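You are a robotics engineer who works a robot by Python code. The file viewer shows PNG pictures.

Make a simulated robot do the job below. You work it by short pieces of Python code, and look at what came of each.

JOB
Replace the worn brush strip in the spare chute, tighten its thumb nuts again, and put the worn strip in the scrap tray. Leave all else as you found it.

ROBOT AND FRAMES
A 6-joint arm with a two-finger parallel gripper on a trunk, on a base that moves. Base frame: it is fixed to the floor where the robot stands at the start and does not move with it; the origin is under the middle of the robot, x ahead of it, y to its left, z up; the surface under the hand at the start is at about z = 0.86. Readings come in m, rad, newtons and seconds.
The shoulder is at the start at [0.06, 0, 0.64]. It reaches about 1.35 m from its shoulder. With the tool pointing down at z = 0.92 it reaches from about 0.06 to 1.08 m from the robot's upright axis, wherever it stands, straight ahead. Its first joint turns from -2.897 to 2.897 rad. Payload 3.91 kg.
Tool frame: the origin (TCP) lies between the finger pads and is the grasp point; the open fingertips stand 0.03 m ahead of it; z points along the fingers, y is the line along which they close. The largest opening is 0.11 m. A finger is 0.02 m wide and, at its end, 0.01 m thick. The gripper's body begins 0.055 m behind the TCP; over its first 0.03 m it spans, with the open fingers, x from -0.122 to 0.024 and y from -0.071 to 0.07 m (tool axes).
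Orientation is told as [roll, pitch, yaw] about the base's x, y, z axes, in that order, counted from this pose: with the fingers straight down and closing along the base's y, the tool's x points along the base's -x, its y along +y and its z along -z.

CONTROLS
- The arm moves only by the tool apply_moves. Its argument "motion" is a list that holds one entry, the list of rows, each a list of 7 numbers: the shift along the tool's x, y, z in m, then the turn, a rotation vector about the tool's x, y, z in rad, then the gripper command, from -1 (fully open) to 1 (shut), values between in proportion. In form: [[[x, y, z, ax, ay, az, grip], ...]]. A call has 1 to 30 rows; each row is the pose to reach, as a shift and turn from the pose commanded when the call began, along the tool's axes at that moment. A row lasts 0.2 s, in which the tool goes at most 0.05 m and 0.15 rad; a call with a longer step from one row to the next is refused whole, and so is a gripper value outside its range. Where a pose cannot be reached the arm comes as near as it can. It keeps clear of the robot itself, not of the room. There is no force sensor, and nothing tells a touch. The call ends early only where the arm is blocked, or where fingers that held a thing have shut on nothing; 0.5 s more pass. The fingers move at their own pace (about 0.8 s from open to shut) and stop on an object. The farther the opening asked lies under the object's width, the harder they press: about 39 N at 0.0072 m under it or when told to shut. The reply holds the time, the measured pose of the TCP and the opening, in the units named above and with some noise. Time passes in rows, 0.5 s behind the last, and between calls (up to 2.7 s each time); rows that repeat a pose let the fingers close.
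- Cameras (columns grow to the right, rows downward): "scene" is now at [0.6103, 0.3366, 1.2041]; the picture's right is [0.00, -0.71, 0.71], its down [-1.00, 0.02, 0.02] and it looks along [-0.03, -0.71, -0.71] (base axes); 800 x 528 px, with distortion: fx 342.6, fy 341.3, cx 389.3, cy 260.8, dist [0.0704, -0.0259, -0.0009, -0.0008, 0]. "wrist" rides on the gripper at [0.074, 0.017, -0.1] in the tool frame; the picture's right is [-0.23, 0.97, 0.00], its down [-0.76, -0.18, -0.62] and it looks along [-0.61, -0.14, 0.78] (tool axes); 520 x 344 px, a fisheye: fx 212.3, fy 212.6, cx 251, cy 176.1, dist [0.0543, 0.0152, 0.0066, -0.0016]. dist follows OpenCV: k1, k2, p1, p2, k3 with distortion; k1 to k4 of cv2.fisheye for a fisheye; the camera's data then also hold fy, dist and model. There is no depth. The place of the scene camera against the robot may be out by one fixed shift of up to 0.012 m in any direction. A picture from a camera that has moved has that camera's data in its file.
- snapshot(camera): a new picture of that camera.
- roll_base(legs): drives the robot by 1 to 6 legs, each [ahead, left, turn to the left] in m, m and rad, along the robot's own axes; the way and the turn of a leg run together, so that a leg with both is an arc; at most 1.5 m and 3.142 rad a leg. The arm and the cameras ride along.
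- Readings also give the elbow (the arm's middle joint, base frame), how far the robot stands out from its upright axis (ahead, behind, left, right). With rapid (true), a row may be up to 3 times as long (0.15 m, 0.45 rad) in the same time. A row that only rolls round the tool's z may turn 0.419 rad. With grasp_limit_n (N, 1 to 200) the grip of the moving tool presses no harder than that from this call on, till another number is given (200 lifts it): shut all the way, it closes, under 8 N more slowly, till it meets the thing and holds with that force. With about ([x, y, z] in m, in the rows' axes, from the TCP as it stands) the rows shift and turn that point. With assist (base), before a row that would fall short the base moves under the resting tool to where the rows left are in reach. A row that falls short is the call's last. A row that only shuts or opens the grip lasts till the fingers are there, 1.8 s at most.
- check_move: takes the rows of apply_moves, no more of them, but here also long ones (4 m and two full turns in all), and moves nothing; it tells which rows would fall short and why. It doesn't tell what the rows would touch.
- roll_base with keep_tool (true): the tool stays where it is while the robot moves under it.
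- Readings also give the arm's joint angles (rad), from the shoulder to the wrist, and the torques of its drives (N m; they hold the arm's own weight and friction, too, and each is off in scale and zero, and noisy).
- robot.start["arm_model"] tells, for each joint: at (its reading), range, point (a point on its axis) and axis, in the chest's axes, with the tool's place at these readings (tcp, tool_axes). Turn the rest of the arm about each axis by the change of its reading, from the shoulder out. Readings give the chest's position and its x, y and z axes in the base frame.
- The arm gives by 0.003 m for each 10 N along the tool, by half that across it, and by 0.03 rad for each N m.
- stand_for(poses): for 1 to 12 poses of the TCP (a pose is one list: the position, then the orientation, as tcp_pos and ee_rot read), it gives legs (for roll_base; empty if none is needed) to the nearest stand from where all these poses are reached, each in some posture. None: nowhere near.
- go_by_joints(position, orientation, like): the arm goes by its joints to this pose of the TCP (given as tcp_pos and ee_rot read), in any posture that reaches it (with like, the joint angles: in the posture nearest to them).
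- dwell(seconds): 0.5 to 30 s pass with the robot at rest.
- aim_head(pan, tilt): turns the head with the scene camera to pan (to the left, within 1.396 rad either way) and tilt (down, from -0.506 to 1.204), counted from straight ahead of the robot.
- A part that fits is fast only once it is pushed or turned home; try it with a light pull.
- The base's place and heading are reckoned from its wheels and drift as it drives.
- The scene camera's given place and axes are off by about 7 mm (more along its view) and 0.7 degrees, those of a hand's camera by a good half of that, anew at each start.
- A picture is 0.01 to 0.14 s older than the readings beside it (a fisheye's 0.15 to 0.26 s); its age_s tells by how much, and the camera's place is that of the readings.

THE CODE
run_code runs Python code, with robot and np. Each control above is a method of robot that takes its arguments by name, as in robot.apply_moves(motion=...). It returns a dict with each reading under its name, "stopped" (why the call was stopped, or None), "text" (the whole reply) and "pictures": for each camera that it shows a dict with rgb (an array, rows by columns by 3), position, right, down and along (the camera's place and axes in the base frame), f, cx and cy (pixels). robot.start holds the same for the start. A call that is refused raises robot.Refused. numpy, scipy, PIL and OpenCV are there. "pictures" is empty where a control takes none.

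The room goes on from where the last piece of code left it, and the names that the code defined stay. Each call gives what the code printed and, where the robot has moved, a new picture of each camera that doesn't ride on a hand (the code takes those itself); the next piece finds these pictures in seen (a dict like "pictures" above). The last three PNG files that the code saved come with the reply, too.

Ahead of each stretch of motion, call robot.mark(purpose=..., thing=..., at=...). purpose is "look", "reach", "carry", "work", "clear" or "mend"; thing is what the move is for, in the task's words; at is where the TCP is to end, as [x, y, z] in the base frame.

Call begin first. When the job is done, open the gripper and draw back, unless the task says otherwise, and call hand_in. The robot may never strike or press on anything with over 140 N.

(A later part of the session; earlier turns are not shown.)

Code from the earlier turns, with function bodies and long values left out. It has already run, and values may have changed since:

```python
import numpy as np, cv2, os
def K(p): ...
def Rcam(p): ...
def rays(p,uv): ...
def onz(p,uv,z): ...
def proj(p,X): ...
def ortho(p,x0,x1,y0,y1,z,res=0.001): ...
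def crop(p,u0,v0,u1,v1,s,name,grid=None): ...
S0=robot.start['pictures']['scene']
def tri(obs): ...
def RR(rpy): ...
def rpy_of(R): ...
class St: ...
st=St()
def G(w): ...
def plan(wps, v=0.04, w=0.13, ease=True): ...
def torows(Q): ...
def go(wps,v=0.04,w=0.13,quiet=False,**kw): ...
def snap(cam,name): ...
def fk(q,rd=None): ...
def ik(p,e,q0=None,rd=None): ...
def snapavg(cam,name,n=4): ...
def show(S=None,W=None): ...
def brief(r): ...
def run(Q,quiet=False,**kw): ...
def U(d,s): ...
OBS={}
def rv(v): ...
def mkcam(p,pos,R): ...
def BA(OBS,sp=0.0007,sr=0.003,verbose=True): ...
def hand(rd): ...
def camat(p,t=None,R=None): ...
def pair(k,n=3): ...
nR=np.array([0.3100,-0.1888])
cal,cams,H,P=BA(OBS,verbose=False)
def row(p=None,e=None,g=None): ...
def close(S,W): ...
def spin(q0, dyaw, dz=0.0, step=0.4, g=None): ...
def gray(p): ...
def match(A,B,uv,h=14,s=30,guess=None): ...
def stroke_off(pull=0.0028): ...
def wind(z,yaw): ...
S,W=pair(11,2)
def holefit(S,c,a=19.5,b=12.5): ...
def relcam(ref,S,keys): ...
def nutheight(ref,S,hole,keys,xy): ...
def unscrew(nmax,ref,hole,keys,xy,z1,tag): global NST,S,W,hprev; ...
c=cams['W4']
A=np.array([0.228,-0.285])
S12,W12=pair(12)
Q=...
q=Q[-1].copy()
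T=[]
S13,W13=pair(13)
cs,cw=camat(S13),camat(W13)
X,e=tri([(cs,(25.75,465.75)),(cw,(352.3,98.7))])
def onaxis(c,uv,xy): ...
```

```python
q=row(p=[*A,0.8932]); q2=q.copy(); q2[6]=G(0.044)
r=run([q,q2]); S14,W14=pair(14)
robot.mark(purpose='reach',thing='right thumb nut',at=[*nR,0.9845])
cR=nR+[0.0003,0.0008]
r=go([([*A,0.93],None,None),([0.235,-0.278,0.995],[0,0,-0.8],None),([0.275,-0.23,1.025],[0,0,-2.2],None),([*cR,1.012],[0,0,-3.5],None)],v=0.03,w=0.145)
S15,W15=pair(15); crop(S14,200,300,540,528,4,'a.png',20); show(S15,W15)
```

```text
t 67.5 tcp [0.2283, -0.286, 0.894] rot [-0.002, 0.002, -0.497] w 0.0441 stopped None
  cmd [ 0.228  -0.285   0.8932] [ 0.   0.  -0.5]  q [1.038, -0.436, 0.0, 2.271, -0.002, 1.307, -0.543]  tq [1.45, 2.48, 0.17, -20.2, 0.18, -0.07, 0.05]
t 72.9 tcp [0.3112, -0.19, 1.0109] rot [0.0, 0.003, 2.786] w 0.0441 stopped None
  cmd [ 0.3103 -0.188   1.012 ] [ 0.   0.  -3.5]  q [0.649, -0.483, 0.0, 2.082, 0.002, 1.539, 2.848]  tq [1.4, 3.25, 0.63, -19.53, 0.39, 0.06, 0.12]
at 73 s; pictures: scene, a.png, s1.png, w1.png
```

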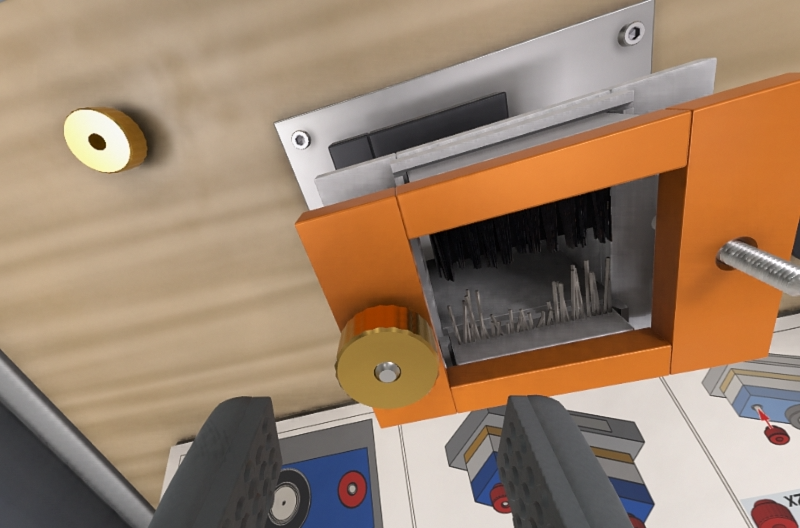

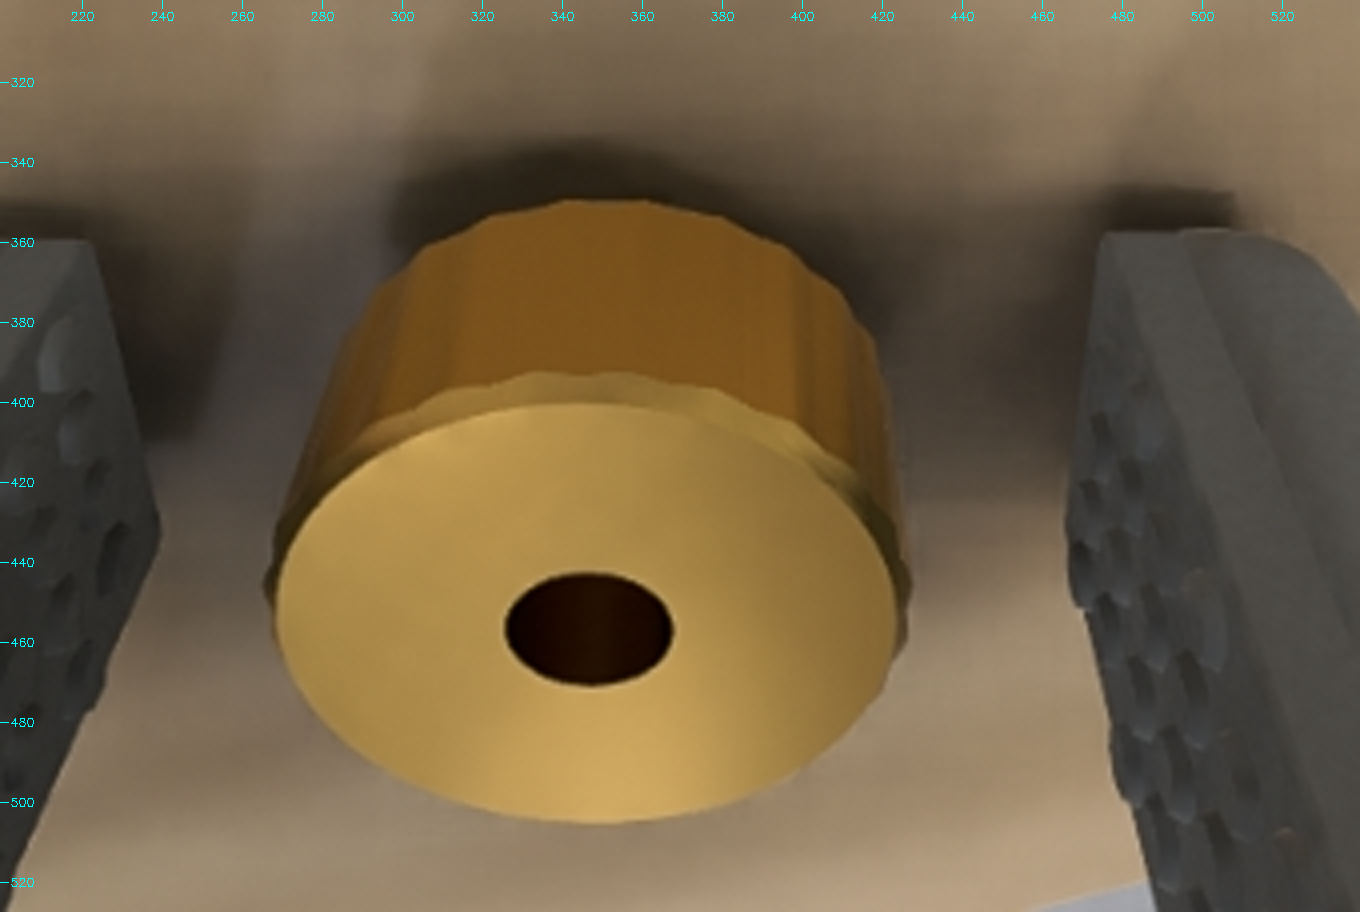

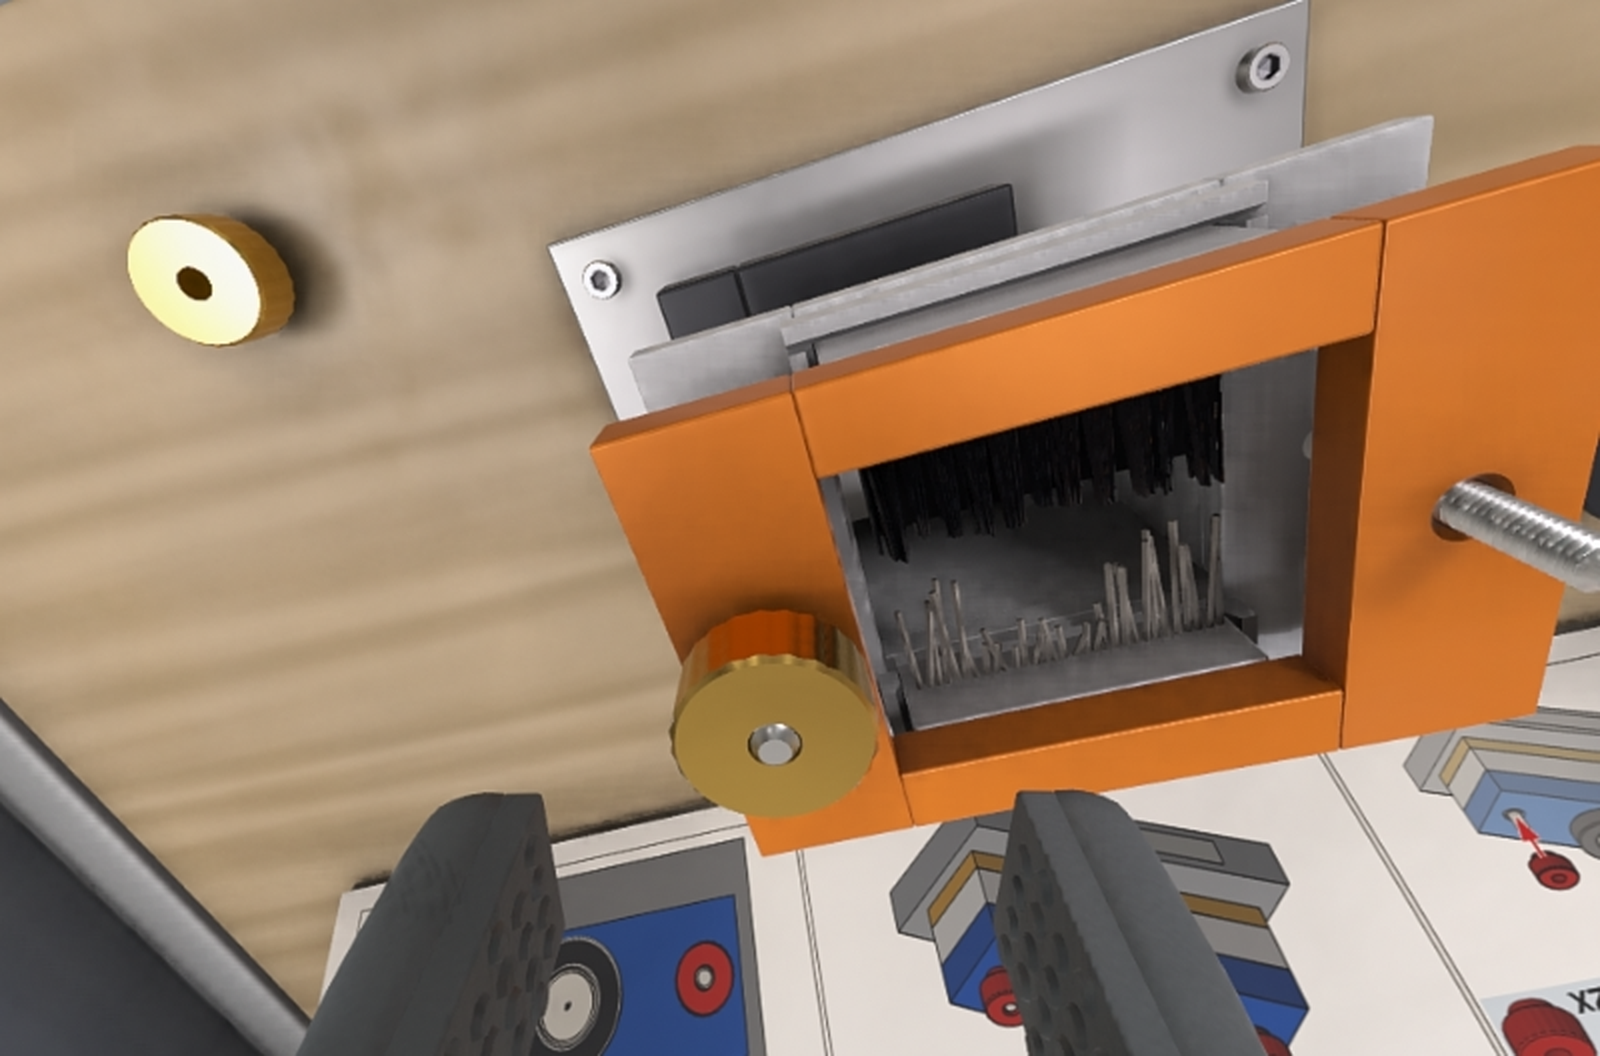

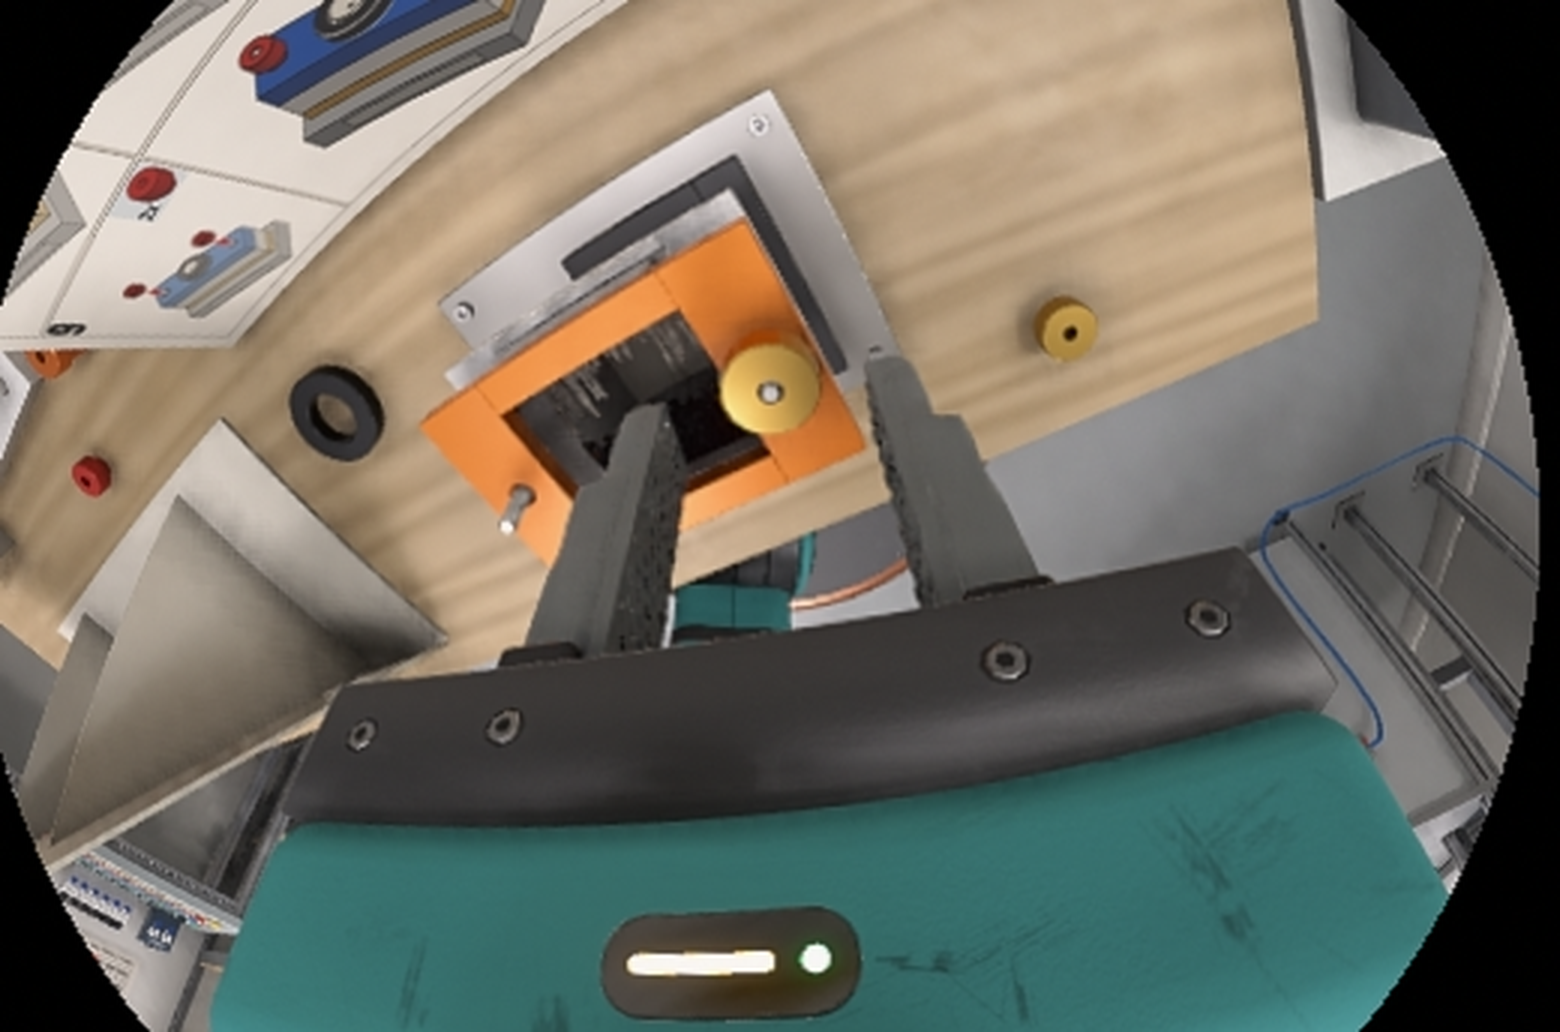

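```python
OBS['S15']=U(dict(NR=(591,449),FR=(762,857),FL=(1536,711),iNR=(818,479),iNL=(1374,333),iFR=(901,774),iFL=(1343,689),eNR=(793,391),eNL=(1385,222),eFR=(914,825),eFL=(1340,748),bNR=(549,247),sNR=(600,281),sNL=(1268,66),nR=(775,743),nA=(195,283),
  f_mp=(542,795),f_pp=(565,922),f_mm=(1018,792),f_pm=(995,920)),2)
OBS['W15']=U(dict(FL=(421,426),FR=(745,219),NR=(865,446),iFL=(500,415),iFR=(679,309),iNR=(773,455),eFL=(477,388),eFR=(657,270),eNR=(789,483),bFL=(439,304),bFR=(769,91),sFL=(462,312),sFR=(758,124),nR=(770,392),c2=(220,419),nA=(1070,333),f_pm=(663,404),f_pp=(864,361)),3)
cal,cams,H,P=BA(OBS)
t,R,w=H['15']; print('nut in hand',R.T@(P['nR']-t), 'world',P['nR']-t)
```

```text
rms 0.46695036383598415 [('S4', 'f_mp', array([-0.8,  1.2])), ('S4', 'f_pm', array([ 0.1, -1.5])), ('S5', 'f_pp', array([ 0.3, -1.3])), ('S5', 'f_pm', array([ 1.3, -1.8])), ('S6', 'iFR', array([-0.9, -1. ])), ('W4', 'iNR', array([-1.6,  0.2])), ('W4', 'f_pp', array([-1.3,  0.5])), ('W5', 'iNR', array([-0.9,  1.1])), ('W5', 'f_pp', array([-1.2,  0.7]))]
S [ 0.0029 -0.003   0.0001  0.0045  0.0015  0.0003] W [-0.0029 -0.0048 -0.0012  0.002  -0.0074 -0.0018] shift [-0.0056 -0.0014 -0.0007 -0.002  -0.0008  0.0003] finger [0.0093 0.0301 0.0009]
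[[-0.0004  0.0007 -0.0001 -0.002   0.0011 -0.    ]
 [-0.0007 -0.0005  0.0002 -0.0014  0.0014  0.0011]
 [-0.      0.0004  0.0004 -0.0005 -0.0014  0.001 ]
 [ 0.0011 -0.001  -0.0001  0.0021  0.0011 -0.    ]
 [ 0.0002  0.0004 -0.0004  0.0008 -0.0011 -0.001 ]]
FL [ 0.3557 -0.0898  0.9492]
FR [ 0.3464 -0.2055  0.9494]
NL [ 0.2806 -0.0838  0.9493]
NR [ 0.2715 -0.1995  0.9493]
bFL [ 0.3815 -0.0703  0.8626]
bFR [ 0.3684 -0.2289  0.8636]
bNL [ 0.2589 -0.0602  0.8619]
bNR [ 0.2457 -0.2199  0.862 ]
c1i [0.4444 0.0257 0.8699]
c2 [0.4251 0.0844 0.8614]
eFL [ 0.3535 -0.1158  0.9493]
eFR [ 0.3484 -0.1797  0.9493]
eNL [ 0.2786 -0.1094  0.949 ]
eNR [ 0.2733 -0.1736  0.9492]
iFL [ 0.3422 -0.115   0.9493]
iFR [ 0.3371 -0.1784  0.9493]
iNL [ 0.29   -0.1107  0.9493]
iNR [ 0.285  -0.1744  0.9493]
nA [ 0.2283 -0.2879  0.8746]
nL [ 0.3172 -0.0996  0.9655]
nR [ 0.3099 -0.1896  0.9655]
sFL [ 0.3715 -0.0788  0.8657]
sFR [ 0.3602 -0.2193  0.8636]
sNL [ 0.2672 -0.0705  0.8657]
sNR [ 0.2557 -0.2116  0.8659]
nut in hand [-0.0009  0.0005  0.0453] world [-0.001  -0.0002 -0.0453]
at 73 s; pictures: none, as the robot has not moved
```

```python
nL=P['nL'][:2].copy(); nR=P['nR'][:2].copy(); cL=np.array([0.3178,-0.0989]); cR=np.array([0.3096,-0.1882])
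r=go([([*cR,1.002],None,None),([*cR,0.9848],None,G(0.036))],v=0.012)
S16,W16=pair(16)
h,_=holefit(S16,(390,490)); print(h,onz(camat(S16),[h],0.9655)-st.last['tcp_pos'])
Y0,Y1=-3.5,2.22
robot.mark(purpose='work',thing='right thumb nut',at=[*nR,0.99])
q=row(g=1.0); r=run(np.vstack([q,spin(q,Y1-Y0,0.0009)])); NST=1
SR,WR=pair('R1'); KR=['NR','eNR','iNR','bNR','sNR','iNL','eNL','iFL']
o=nutheight(SR,SR,(400,481),KR,nR); print(o); hprev=o[0]
crop(S16,220,300,560,528,4,'c.png',20); close(SR,WR)
```

```text
t 74.2 tcp [0.3099, -0.1881, 0.985] rot [-0.002, 0.001, 2.786] w 0.036 stopped None
  cmd [ 0.3096 -0.1882  0.9848] [ 0.   0.  -3.5]  q [0.649, -0.487, 0.0, 2.133, 0.002, 1.494, 2.847]  tq [0.89, 5.11, 0.72, -19.31, 0.25, 0.04, 0.08]
[386.75 490.75] [[ 0.0021 -0.0013 -0.0195]]
t 78.4 tcp [0.3098, -0.1909, 0.9849] rot [-0.001, 0.002, 2.22] w 0.0242 stopped None
  cmd [ 0.3096 -0.1882  0.9857] [0.   0.   2.22]  q [0.651, -0.487, 0.0, 2.133, 0.002, 1.492, -2.871]  tq [1.38, 3.64, 0.08, -19.87, 0.04, 0.16, 0.0]
(0.96779, 5, array([402.5 , 482.75]), 68)
at 78 s; pictures: scene, c.png, a.png, b.png
```

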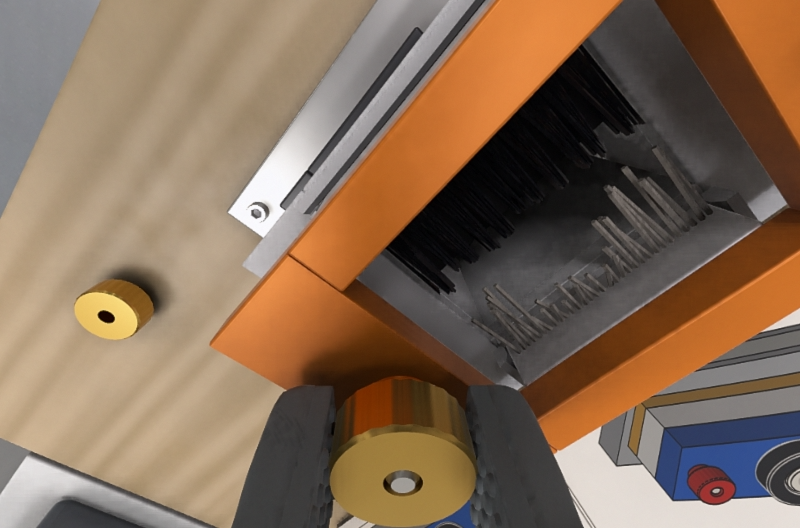

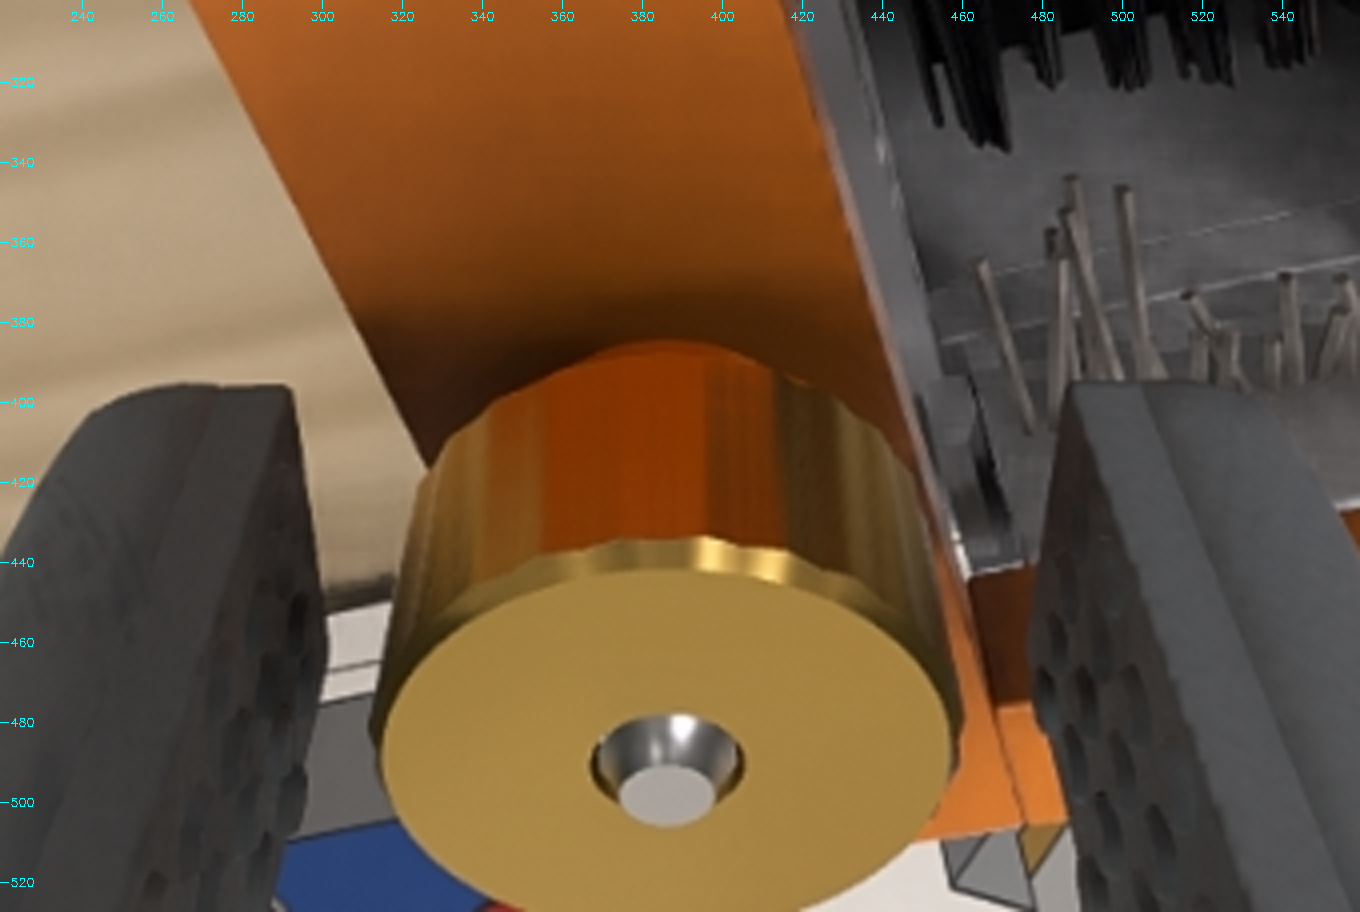

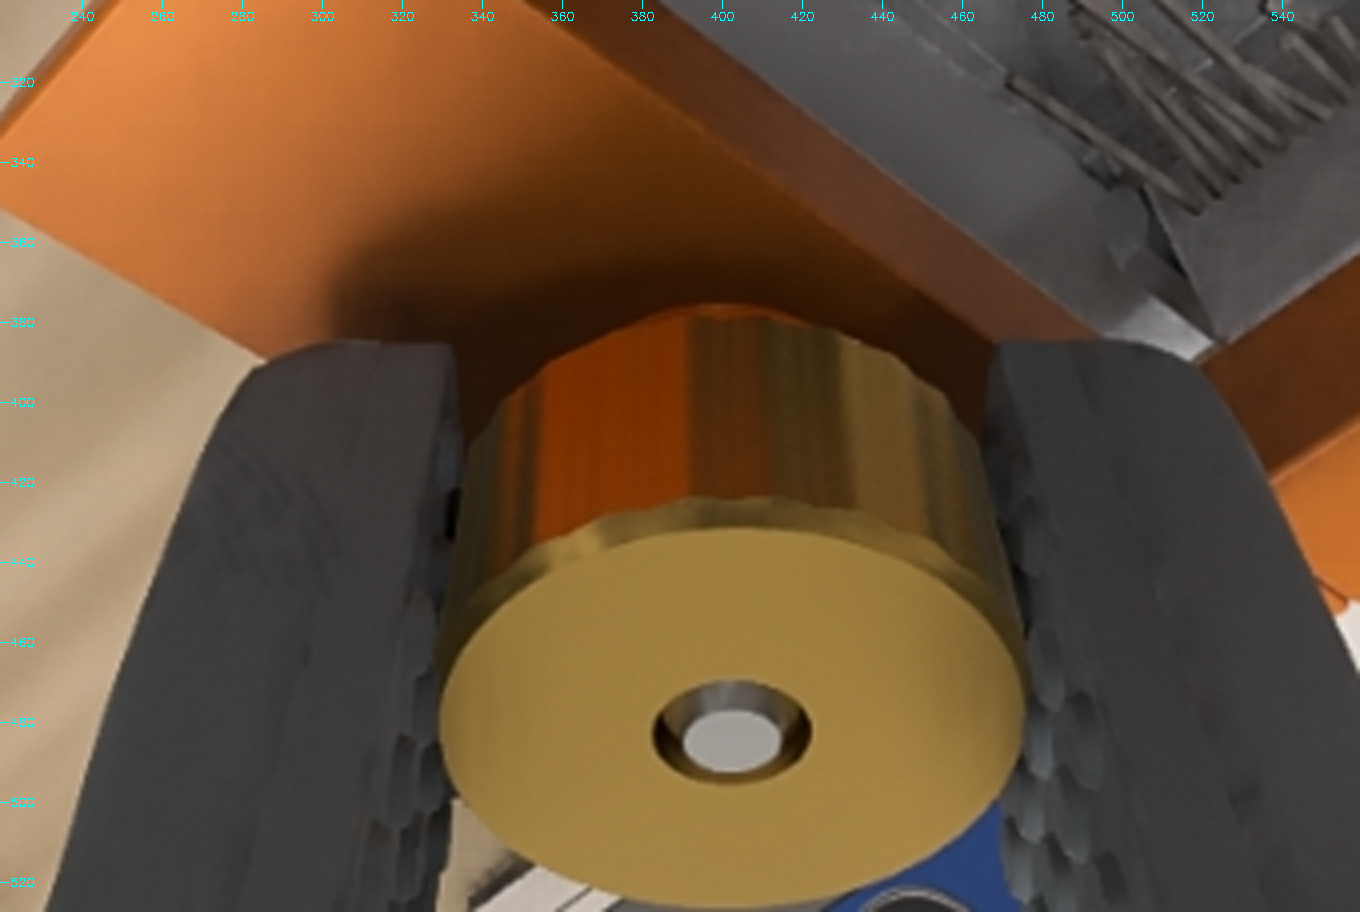

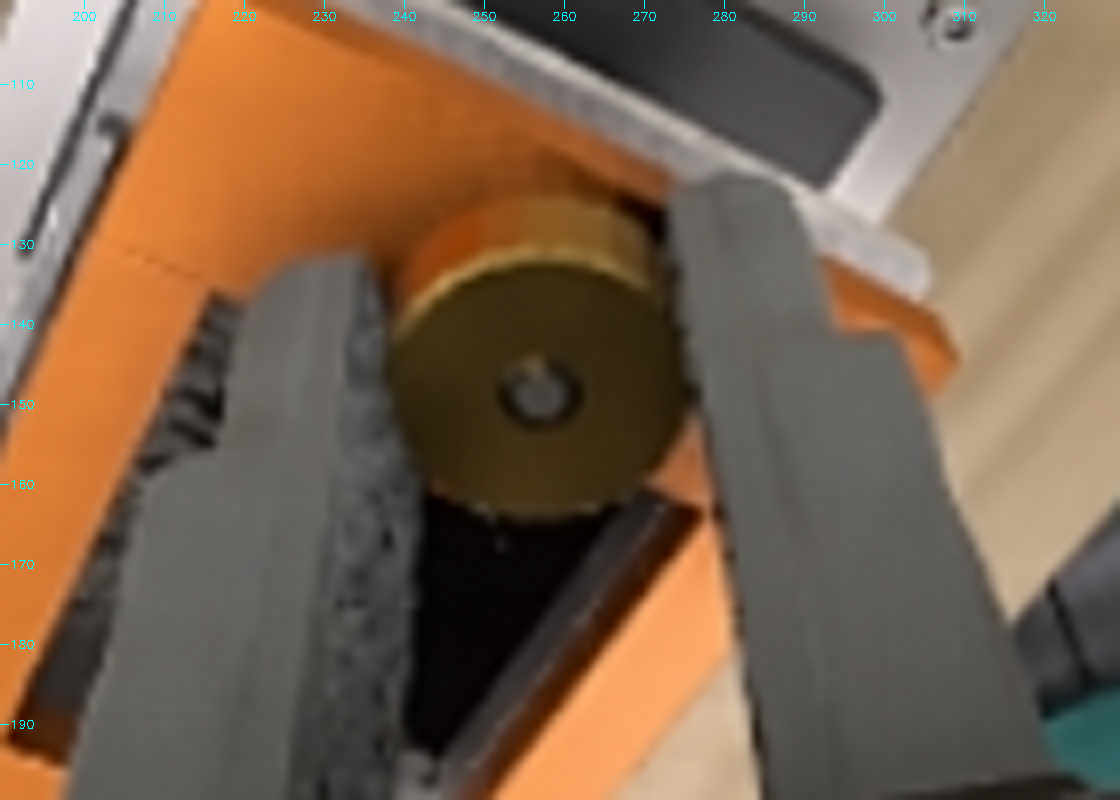

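```python
KR=['NR','eNR','iNR','bNR','sNR','iFL','nA']
unscrew(5,SR,(402,484),KR,nR,0.9857,'R')
```

```text
2 (0.96865, 6, array([402.5, 484.5]), 64) rise 0.86 tcp z 0.9858 0.9887 w 0.0245 -23.13
3 (0.96947, 6, array([402.25, 483.  ]), 61) rise 0.82 tcp z 0.9867 0.9896 w 0.0245 -23.82
4 (0.97057, 6, array([402.5 , 484.75]), 64) rise 1.1 tcp z 0.987 0.9905 w 0.0245 -23.73
5 (0.97335, 6, array([402.25, 484.75]), 75) rise 2.78 tcp z 0.9897 0.9914 w 0.0247 -20.35
at 112 s; pictures: scene, a.png, b.png
```

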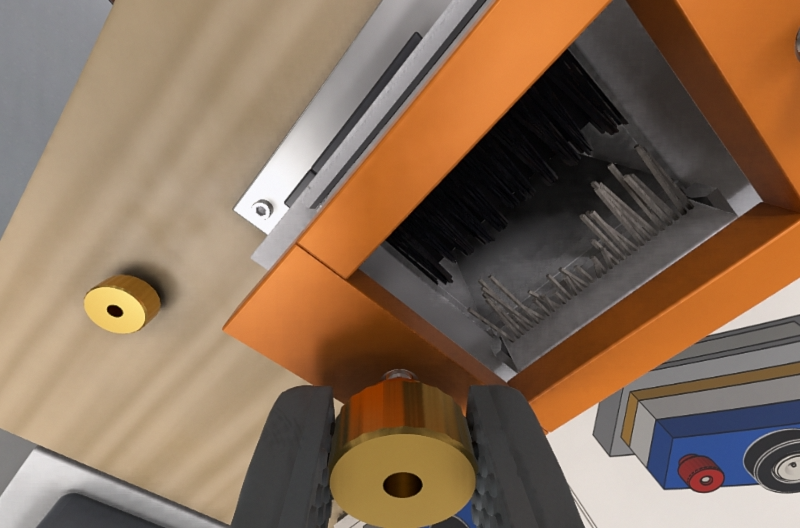

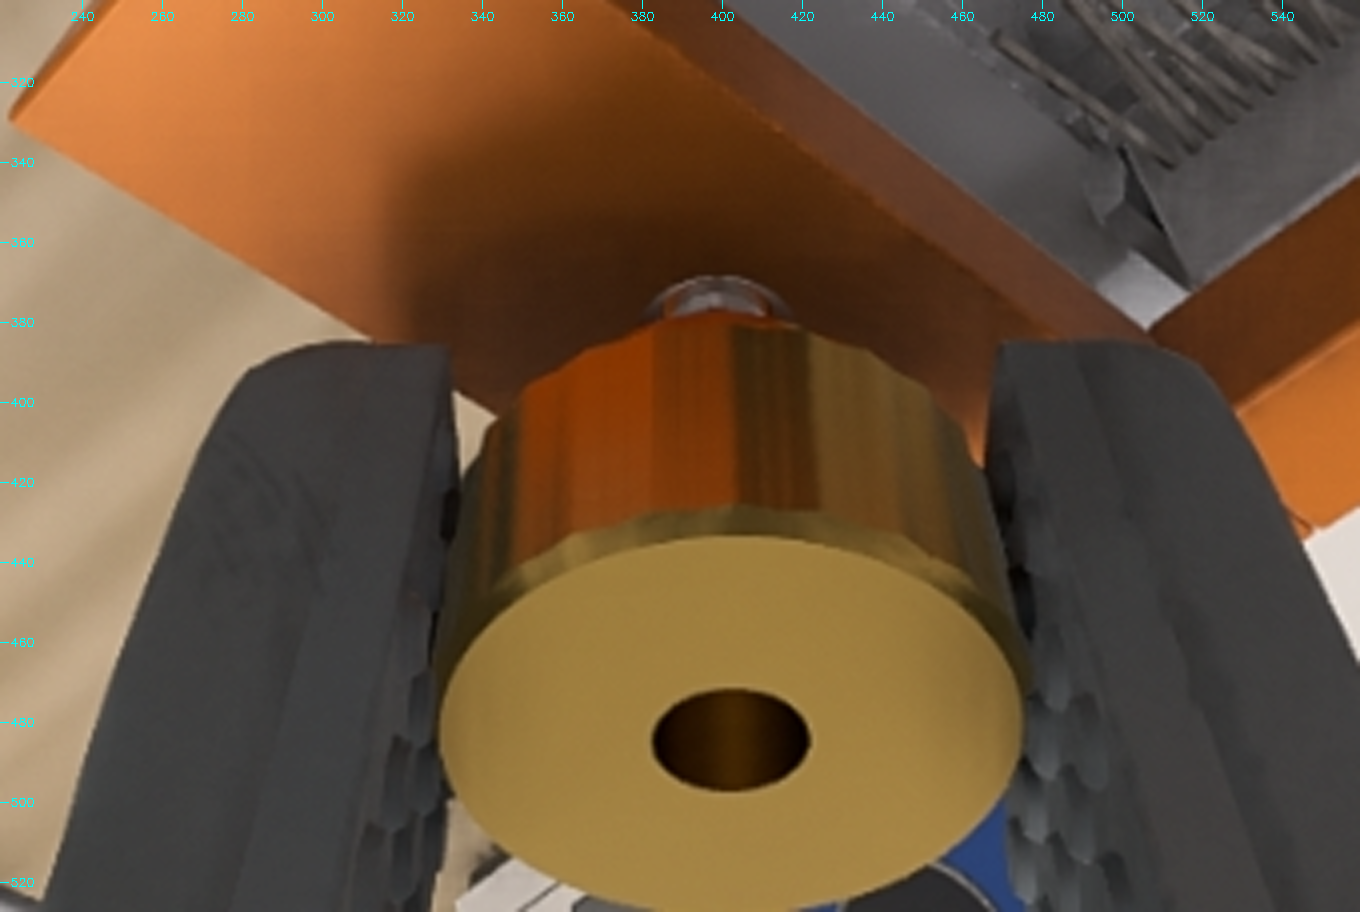

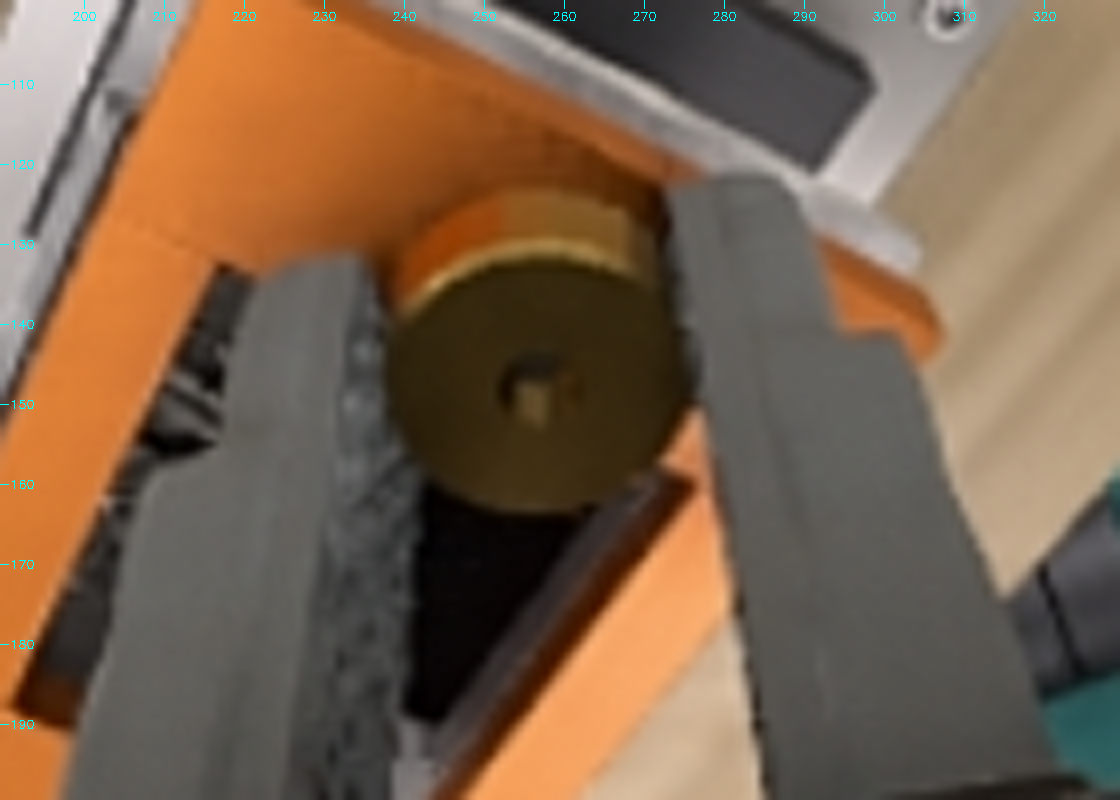

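```python
SRfree,WRfree=S,W
B=np.array([0.222,-0.35])
robot.mark(purpose='carry',thing='right thumb nut',at=[*B,0.8935])
r=go([([*st.p[:2],1.012],None,None)],v=0.008)
S17,W17=pair(17)
assert r['grip_width']>0.022
Q=plan([([0.295,-0.22,1.018],[0,0,1.6],None),([0.24,-0.32,0.98],[0,0,0.1],None),([*B,0.935],[0,0,-0.5],None),([*B,0.905],None,None)],v=0.025,w=0.145)
q=Q[-1].copy(); T=[]
for z in (0.899,0.8955,0.8935): q[2]=z; T.append(q.copy())
q[6]=G(0.042); T.append(q.copy())
r=run(np.vstack([Q,T])); S18,W18=pair(18)
C=(nL+nR)/2; ang=np.arctan2(*(nL-nR)[::-1])-np.pi/2; print(C,ang); YF=ang-np.pi/2
cF=C+[0.0003,0.001]
robot.mark(purpose='reach',thing='orange frame of the chute',at=[*C,0.971])
r=go([([*B,0.925],None,None),([0.235,-0.325,0.99],[0,0,-0.75],G(0.06)),([0.285,-0.22,1.03],[0,0,-1.35],G(0.092)),([*cF,1.012],[0,0,YF],None)],v=0.03,w=0.145)
S19,W19=pair(19); crop(S18,200,300,540,528,4,'a.png',20); show(S19,W19)
```

```text
t 113.6 tcp [0.3114, -0.1891, 1.0119] rot [-0.001, -0.001, 2.221] w 0.0247 stopped None
  cmd [ 0.3096 -0.1882  1.012 ] [0.   0.   2.22]  q [0.651, -0.483, 0.0, 2.082, 0.002, 1.543, -2.873]  tq [0.1, 4.15, 0.16, -20.4, 0.31, 0.15, 0.14]
t 119.0 tcp [0.2239, -0.3526, 0.8926] rot [-0.002, 0.002, -0.499] w 0.0415 stopped None
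  cmd [ 0.222  -0.35    0.8935] [ 0.   0.  -0.5]  q [1.138, -0.332, 0.0, 2.201, -0.002, 1.269, -0.637]  tq [0.78, -5.38, 0.29, -19.23, 0.24, -0.12, 0.08]
[ 0.3136 -0.1446] -0.08173662956803929
t 122.0 tcp [0.3132, -0.1448, 1.0121] rot [-0.003, 0.001, -1.648] w 0.0905 stopped None
  cmd [ 0.3139 -0.1436  1.012 ] [ 0.      0.     -1.6525]  q [0.52, -0.522, 0.0, 2.103, 0.0, 1.562, 1.129]  tq [0.94, 6.53, -0.11, -19.75, 0.13, -0.04, 0.12]
at 122 s; pictures: scene, a.png, s1.png, w1.png
```

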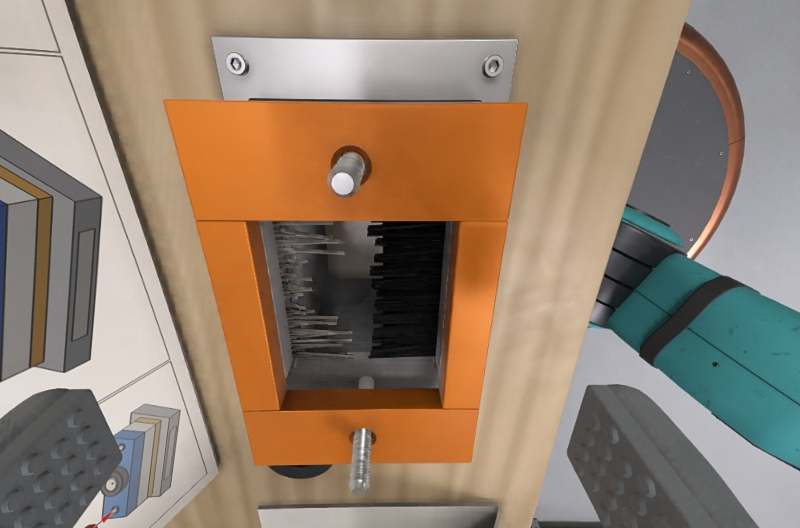

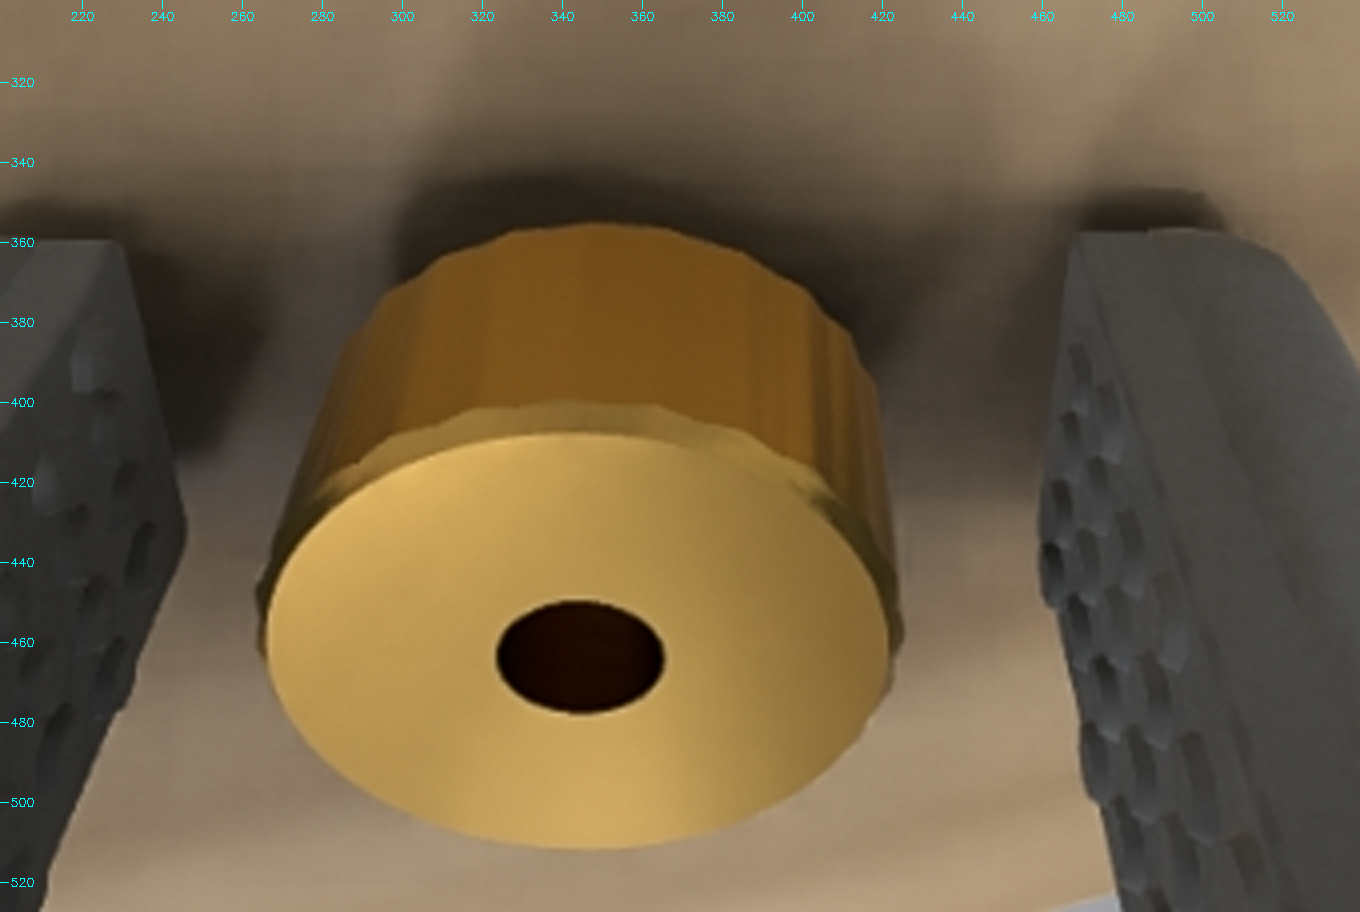

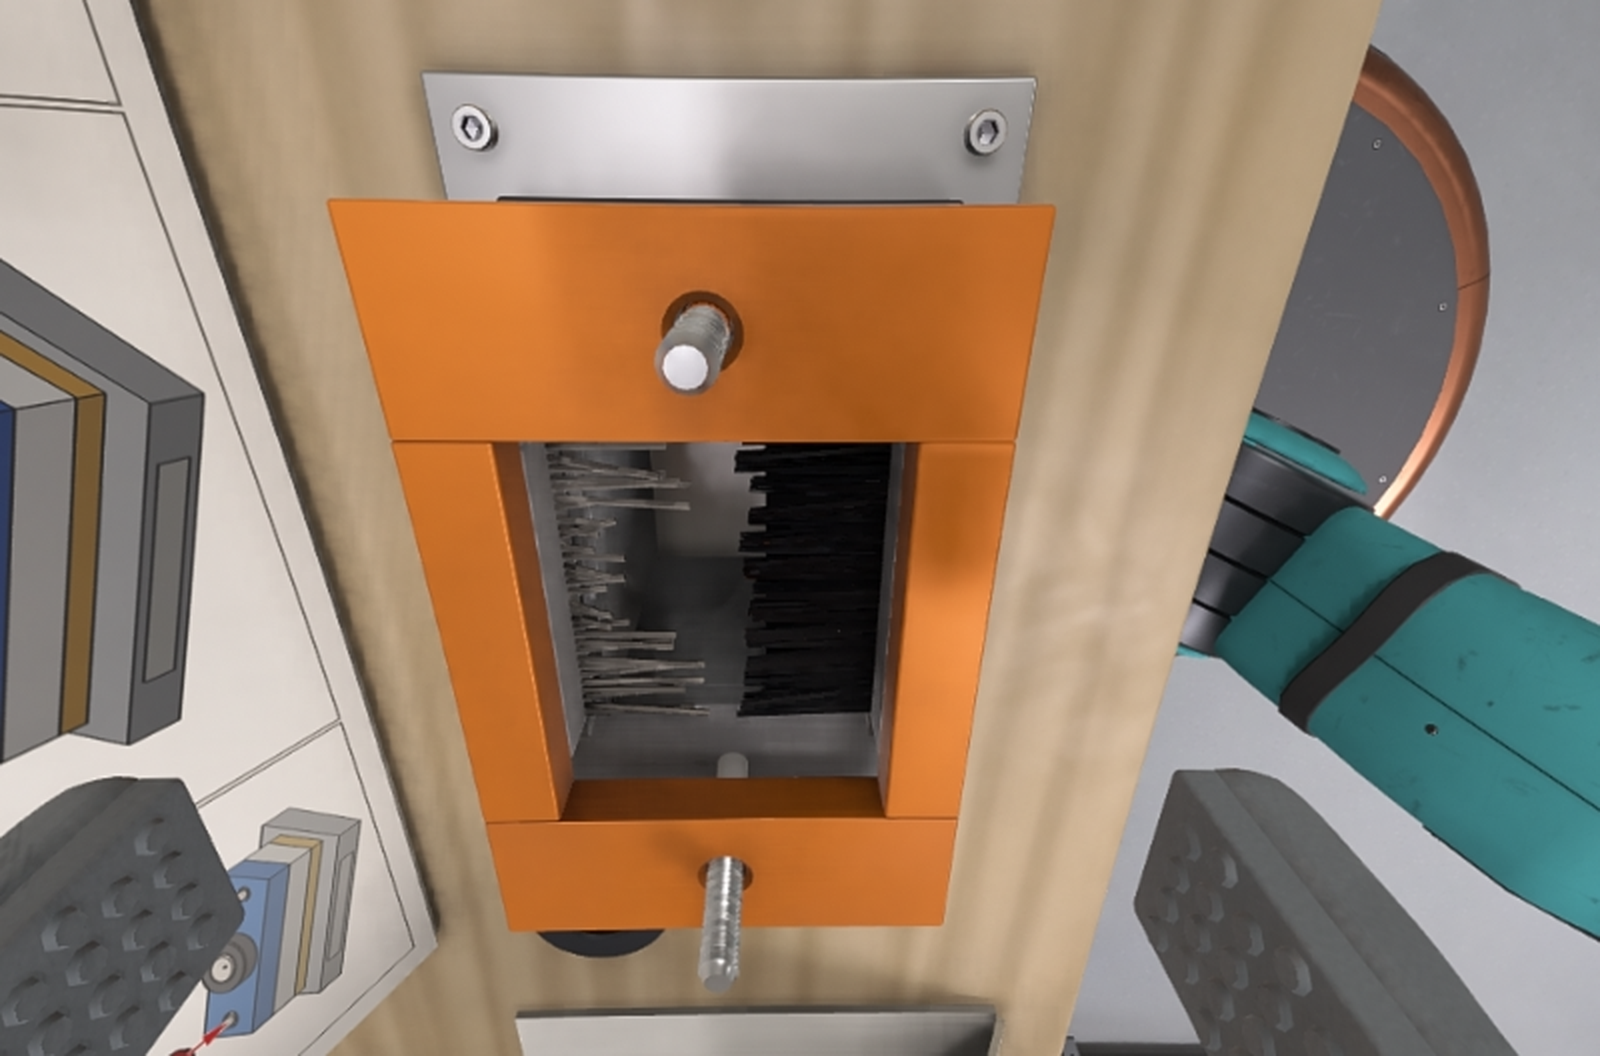

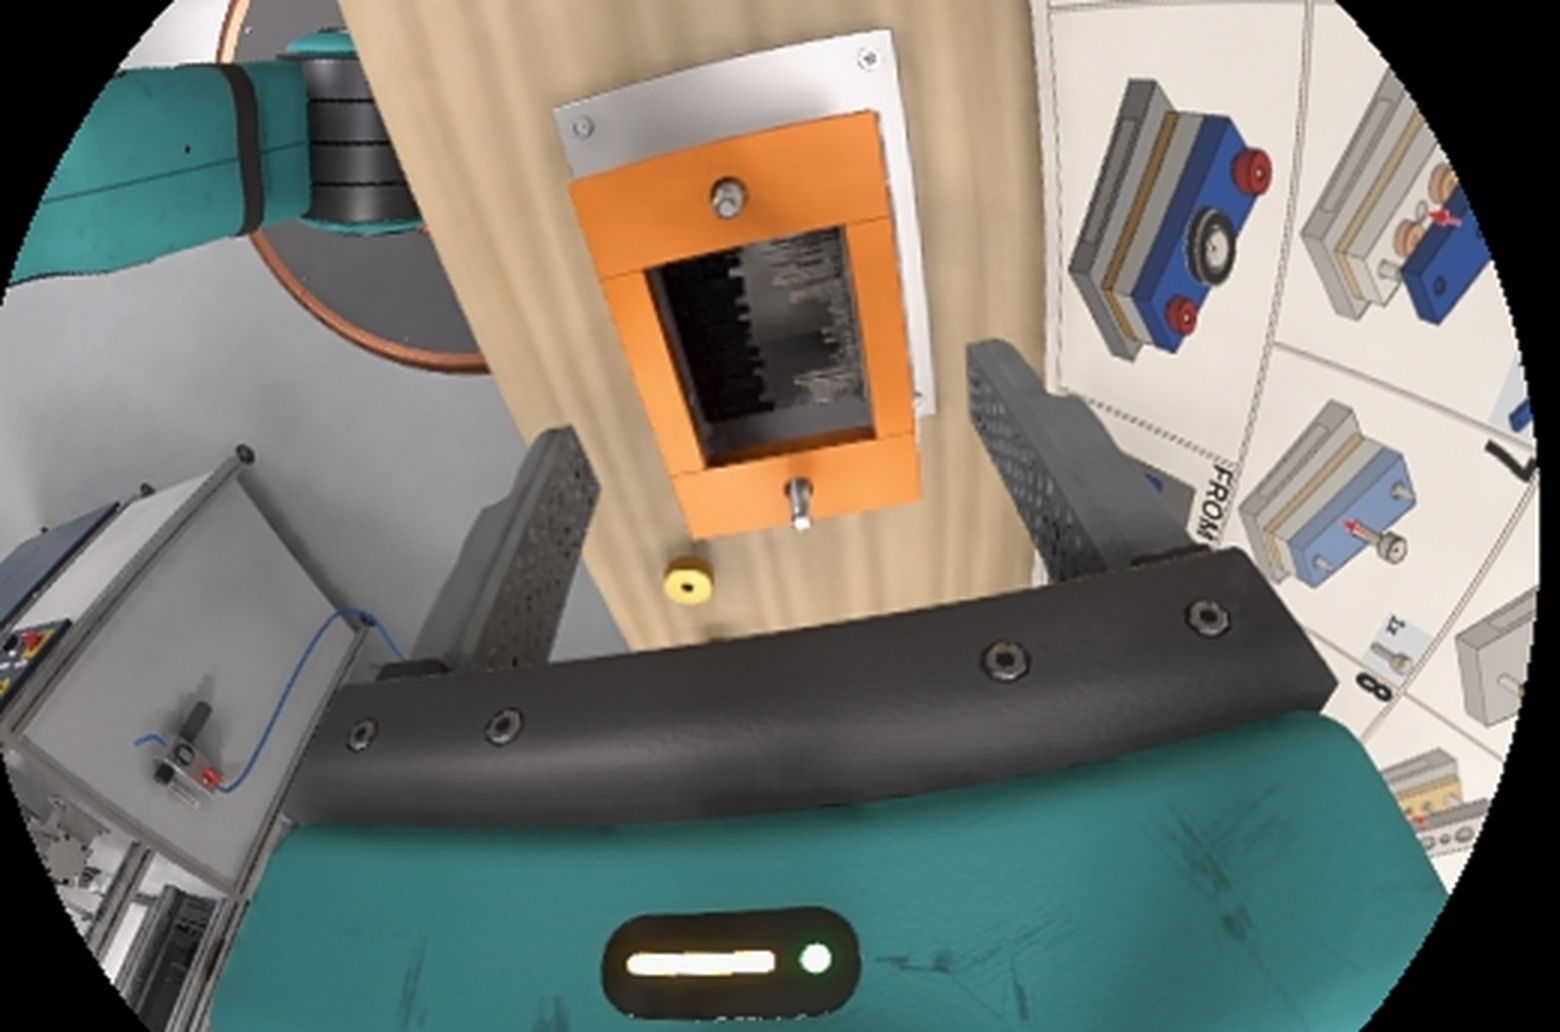

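```python
OBS['S19']=U(dict(FR=(329,200),NR=(1055,206),FL=(509,930),NL=(944,926),eFR=(391,441),eNR=(1016,440),eFL=(485,823),eNL=(956,818),iFR=(492,442),iNR=(920,441),iFL=(559,820),iNL=(887,817),bFR=(423,73),bNR=(1036,79),sFR=(470,128),sNR=(987,131),tR=(685,367),tL=(719,981),
  f_mp=(180,780),f_pp=(244,915),f_mm=(1176,771),f_pm=(1135,903)),2)
OBS['W19']=U(dict(NL=(569,183),FL=(875,112),NR=(693,540),FR=(921,498),eNL=(602,279),eFL=(889,217),eNR=(672,475),eFR=(915,433),iNL=(644,269),iFL=(844,226),iNR=(707,468),iFR=(877,439),bNL=(554,109),bFL=(890,29),sNL=(582,127),sFL=(869,58),tR=(802,521),nA=(688,587),f_pm=(572,426),f_mm=(600,488),f_pp=(966,344)),3)
cal,cams,H,P=BA(OBS)
t,R,w=H['19']; print('frame centre - tcp',np.mean([P[k] for k in ('FL','FR','NL','NR')],axis=0)-t, rpy_of(R))
print(onaxis(cams['S19'],(286.25,389.25),P['iFL'][:2]),onaxis(cams['S19'],(438.25,387.75),P['iNL'][:2]),onaxis(cams['S15'],(651,327.5),P['iFL'][:2]))
```

```text
rms 0.5362763983411317 [('S4', 'f_mm', array([1.6, 0. ])), ('S4', 'f_pm', array([ 1.7, -2.1])), ('S5', 'f_pp', array([-0.3, -1.8])), ('S5', 'f_pm', array([ 1.1, -2.4])), ('S6', 'iFR', array([-0.9, -1.1])), ('W4', 'iNR', array([-1.6, -0.1])), ('W6', 'iFR', array([-0.4, -1.3])), ('W6', 'sFR', array([ 0.9, -1.1])), ('S15', 'f_mm', array([-1.4,  0.1])), ('S15', 'f_pm', array([-1.5,  0. ])), ('W19', 'NL', array([0.1, 1.5])), ('W19', 'FR', array([-0.4,  1.4])), ('W19', 'sFL', array([0.4, 1.2]))]
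S [ 0.0031 -0.0027 -0.0017  0.0063  0.0016 -0.0001] W [-0.0033 -0.0051 -0.0012  0.0016 -0.0064 -0.0023] shift [-0.0058 -0.0011 -0.0026 -0.0027 -0.0022 -0.0001] finger [0.0092 0.0301 0.0008]
[[-0.0005  0.0008 -0.     -0.0015  0.0007 -0.0005]
 [ 0.0005 -0.0003 -0.0011  0.0001  0.0015  0.0011]
 [-0.0008 -0.0005  0.0005 -0.0007  0.0009  0.0012]
 [-0.0002  0.0003  0.0006 -0.0004 -0.0023  0.0008]
 [ 0.0009 -0.0008  0.      0.001   0.0012 -0.0003]
 [ 0.0001  0.0005 -0.0002 -0.0001 -0.0006 -0.0014]]
FL [ 0.3557 -0.0895  0.9493]
FR [ 0.3463 -0.2052  0.9495]
NL [ 0.2805 -0.0836  0.9495]
NR [ 0.2712 -0.1992  0.9496]
bFL [ 0.3814 -0.07    0.8629]
bFR [ 0.3683 -0.2289  0.8634]
bNL [ 0.259 -0.06   0.862]
bNR [ 0.2457 -0.2192  0.8626]
c1i [0.4441 0.0256 0.8704]
c2 [0.4249 0.0841 0.862 ]
eFL [ 0.3534 -0.1155  0.9495]
eFR [ 0.3484 -0.1794  0.9495]
eNL [ 0.2785 -0.1091  0.9491]
eNR [ 0.2732 -0.1733  0.9491]
iFL [ 0.3421 -0.1148  0.9495]
iFR [ 0.337  -0.1782  0.9494]
iNL [ 0.2899 -0.1105  0.9494]
iNR [ 0.2848 -0.1742  0.9493]
nA [ 0.2283 -0.2875  0.8741]
nL [ 0.3171 -0.0994  0.9657]
nR [ 0.3096 -0.1893  0.9656]
sFL [ 0.3713 -0.0785  0.866 ]
sFR [ 0.3604 -0.2187  0.8664]
sNL [ 0.2673 -0.0703  0.866 ]
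sNR [ 0.2558 -0.2109  0.8665]
tR [ 0.3101 -0.1891  0.9655]
frame centre - tcp [-0.0003  0.0007 -0.0616] [-0.0045  0.001  -1.6469]
[ 0.3422 -0.1148  0.9409] [ 0.29   -0.1105  0.9407] [ 0.3422 -0.1149  0.9414]
at 122 s; pictures: none, as the robot has not moved
```

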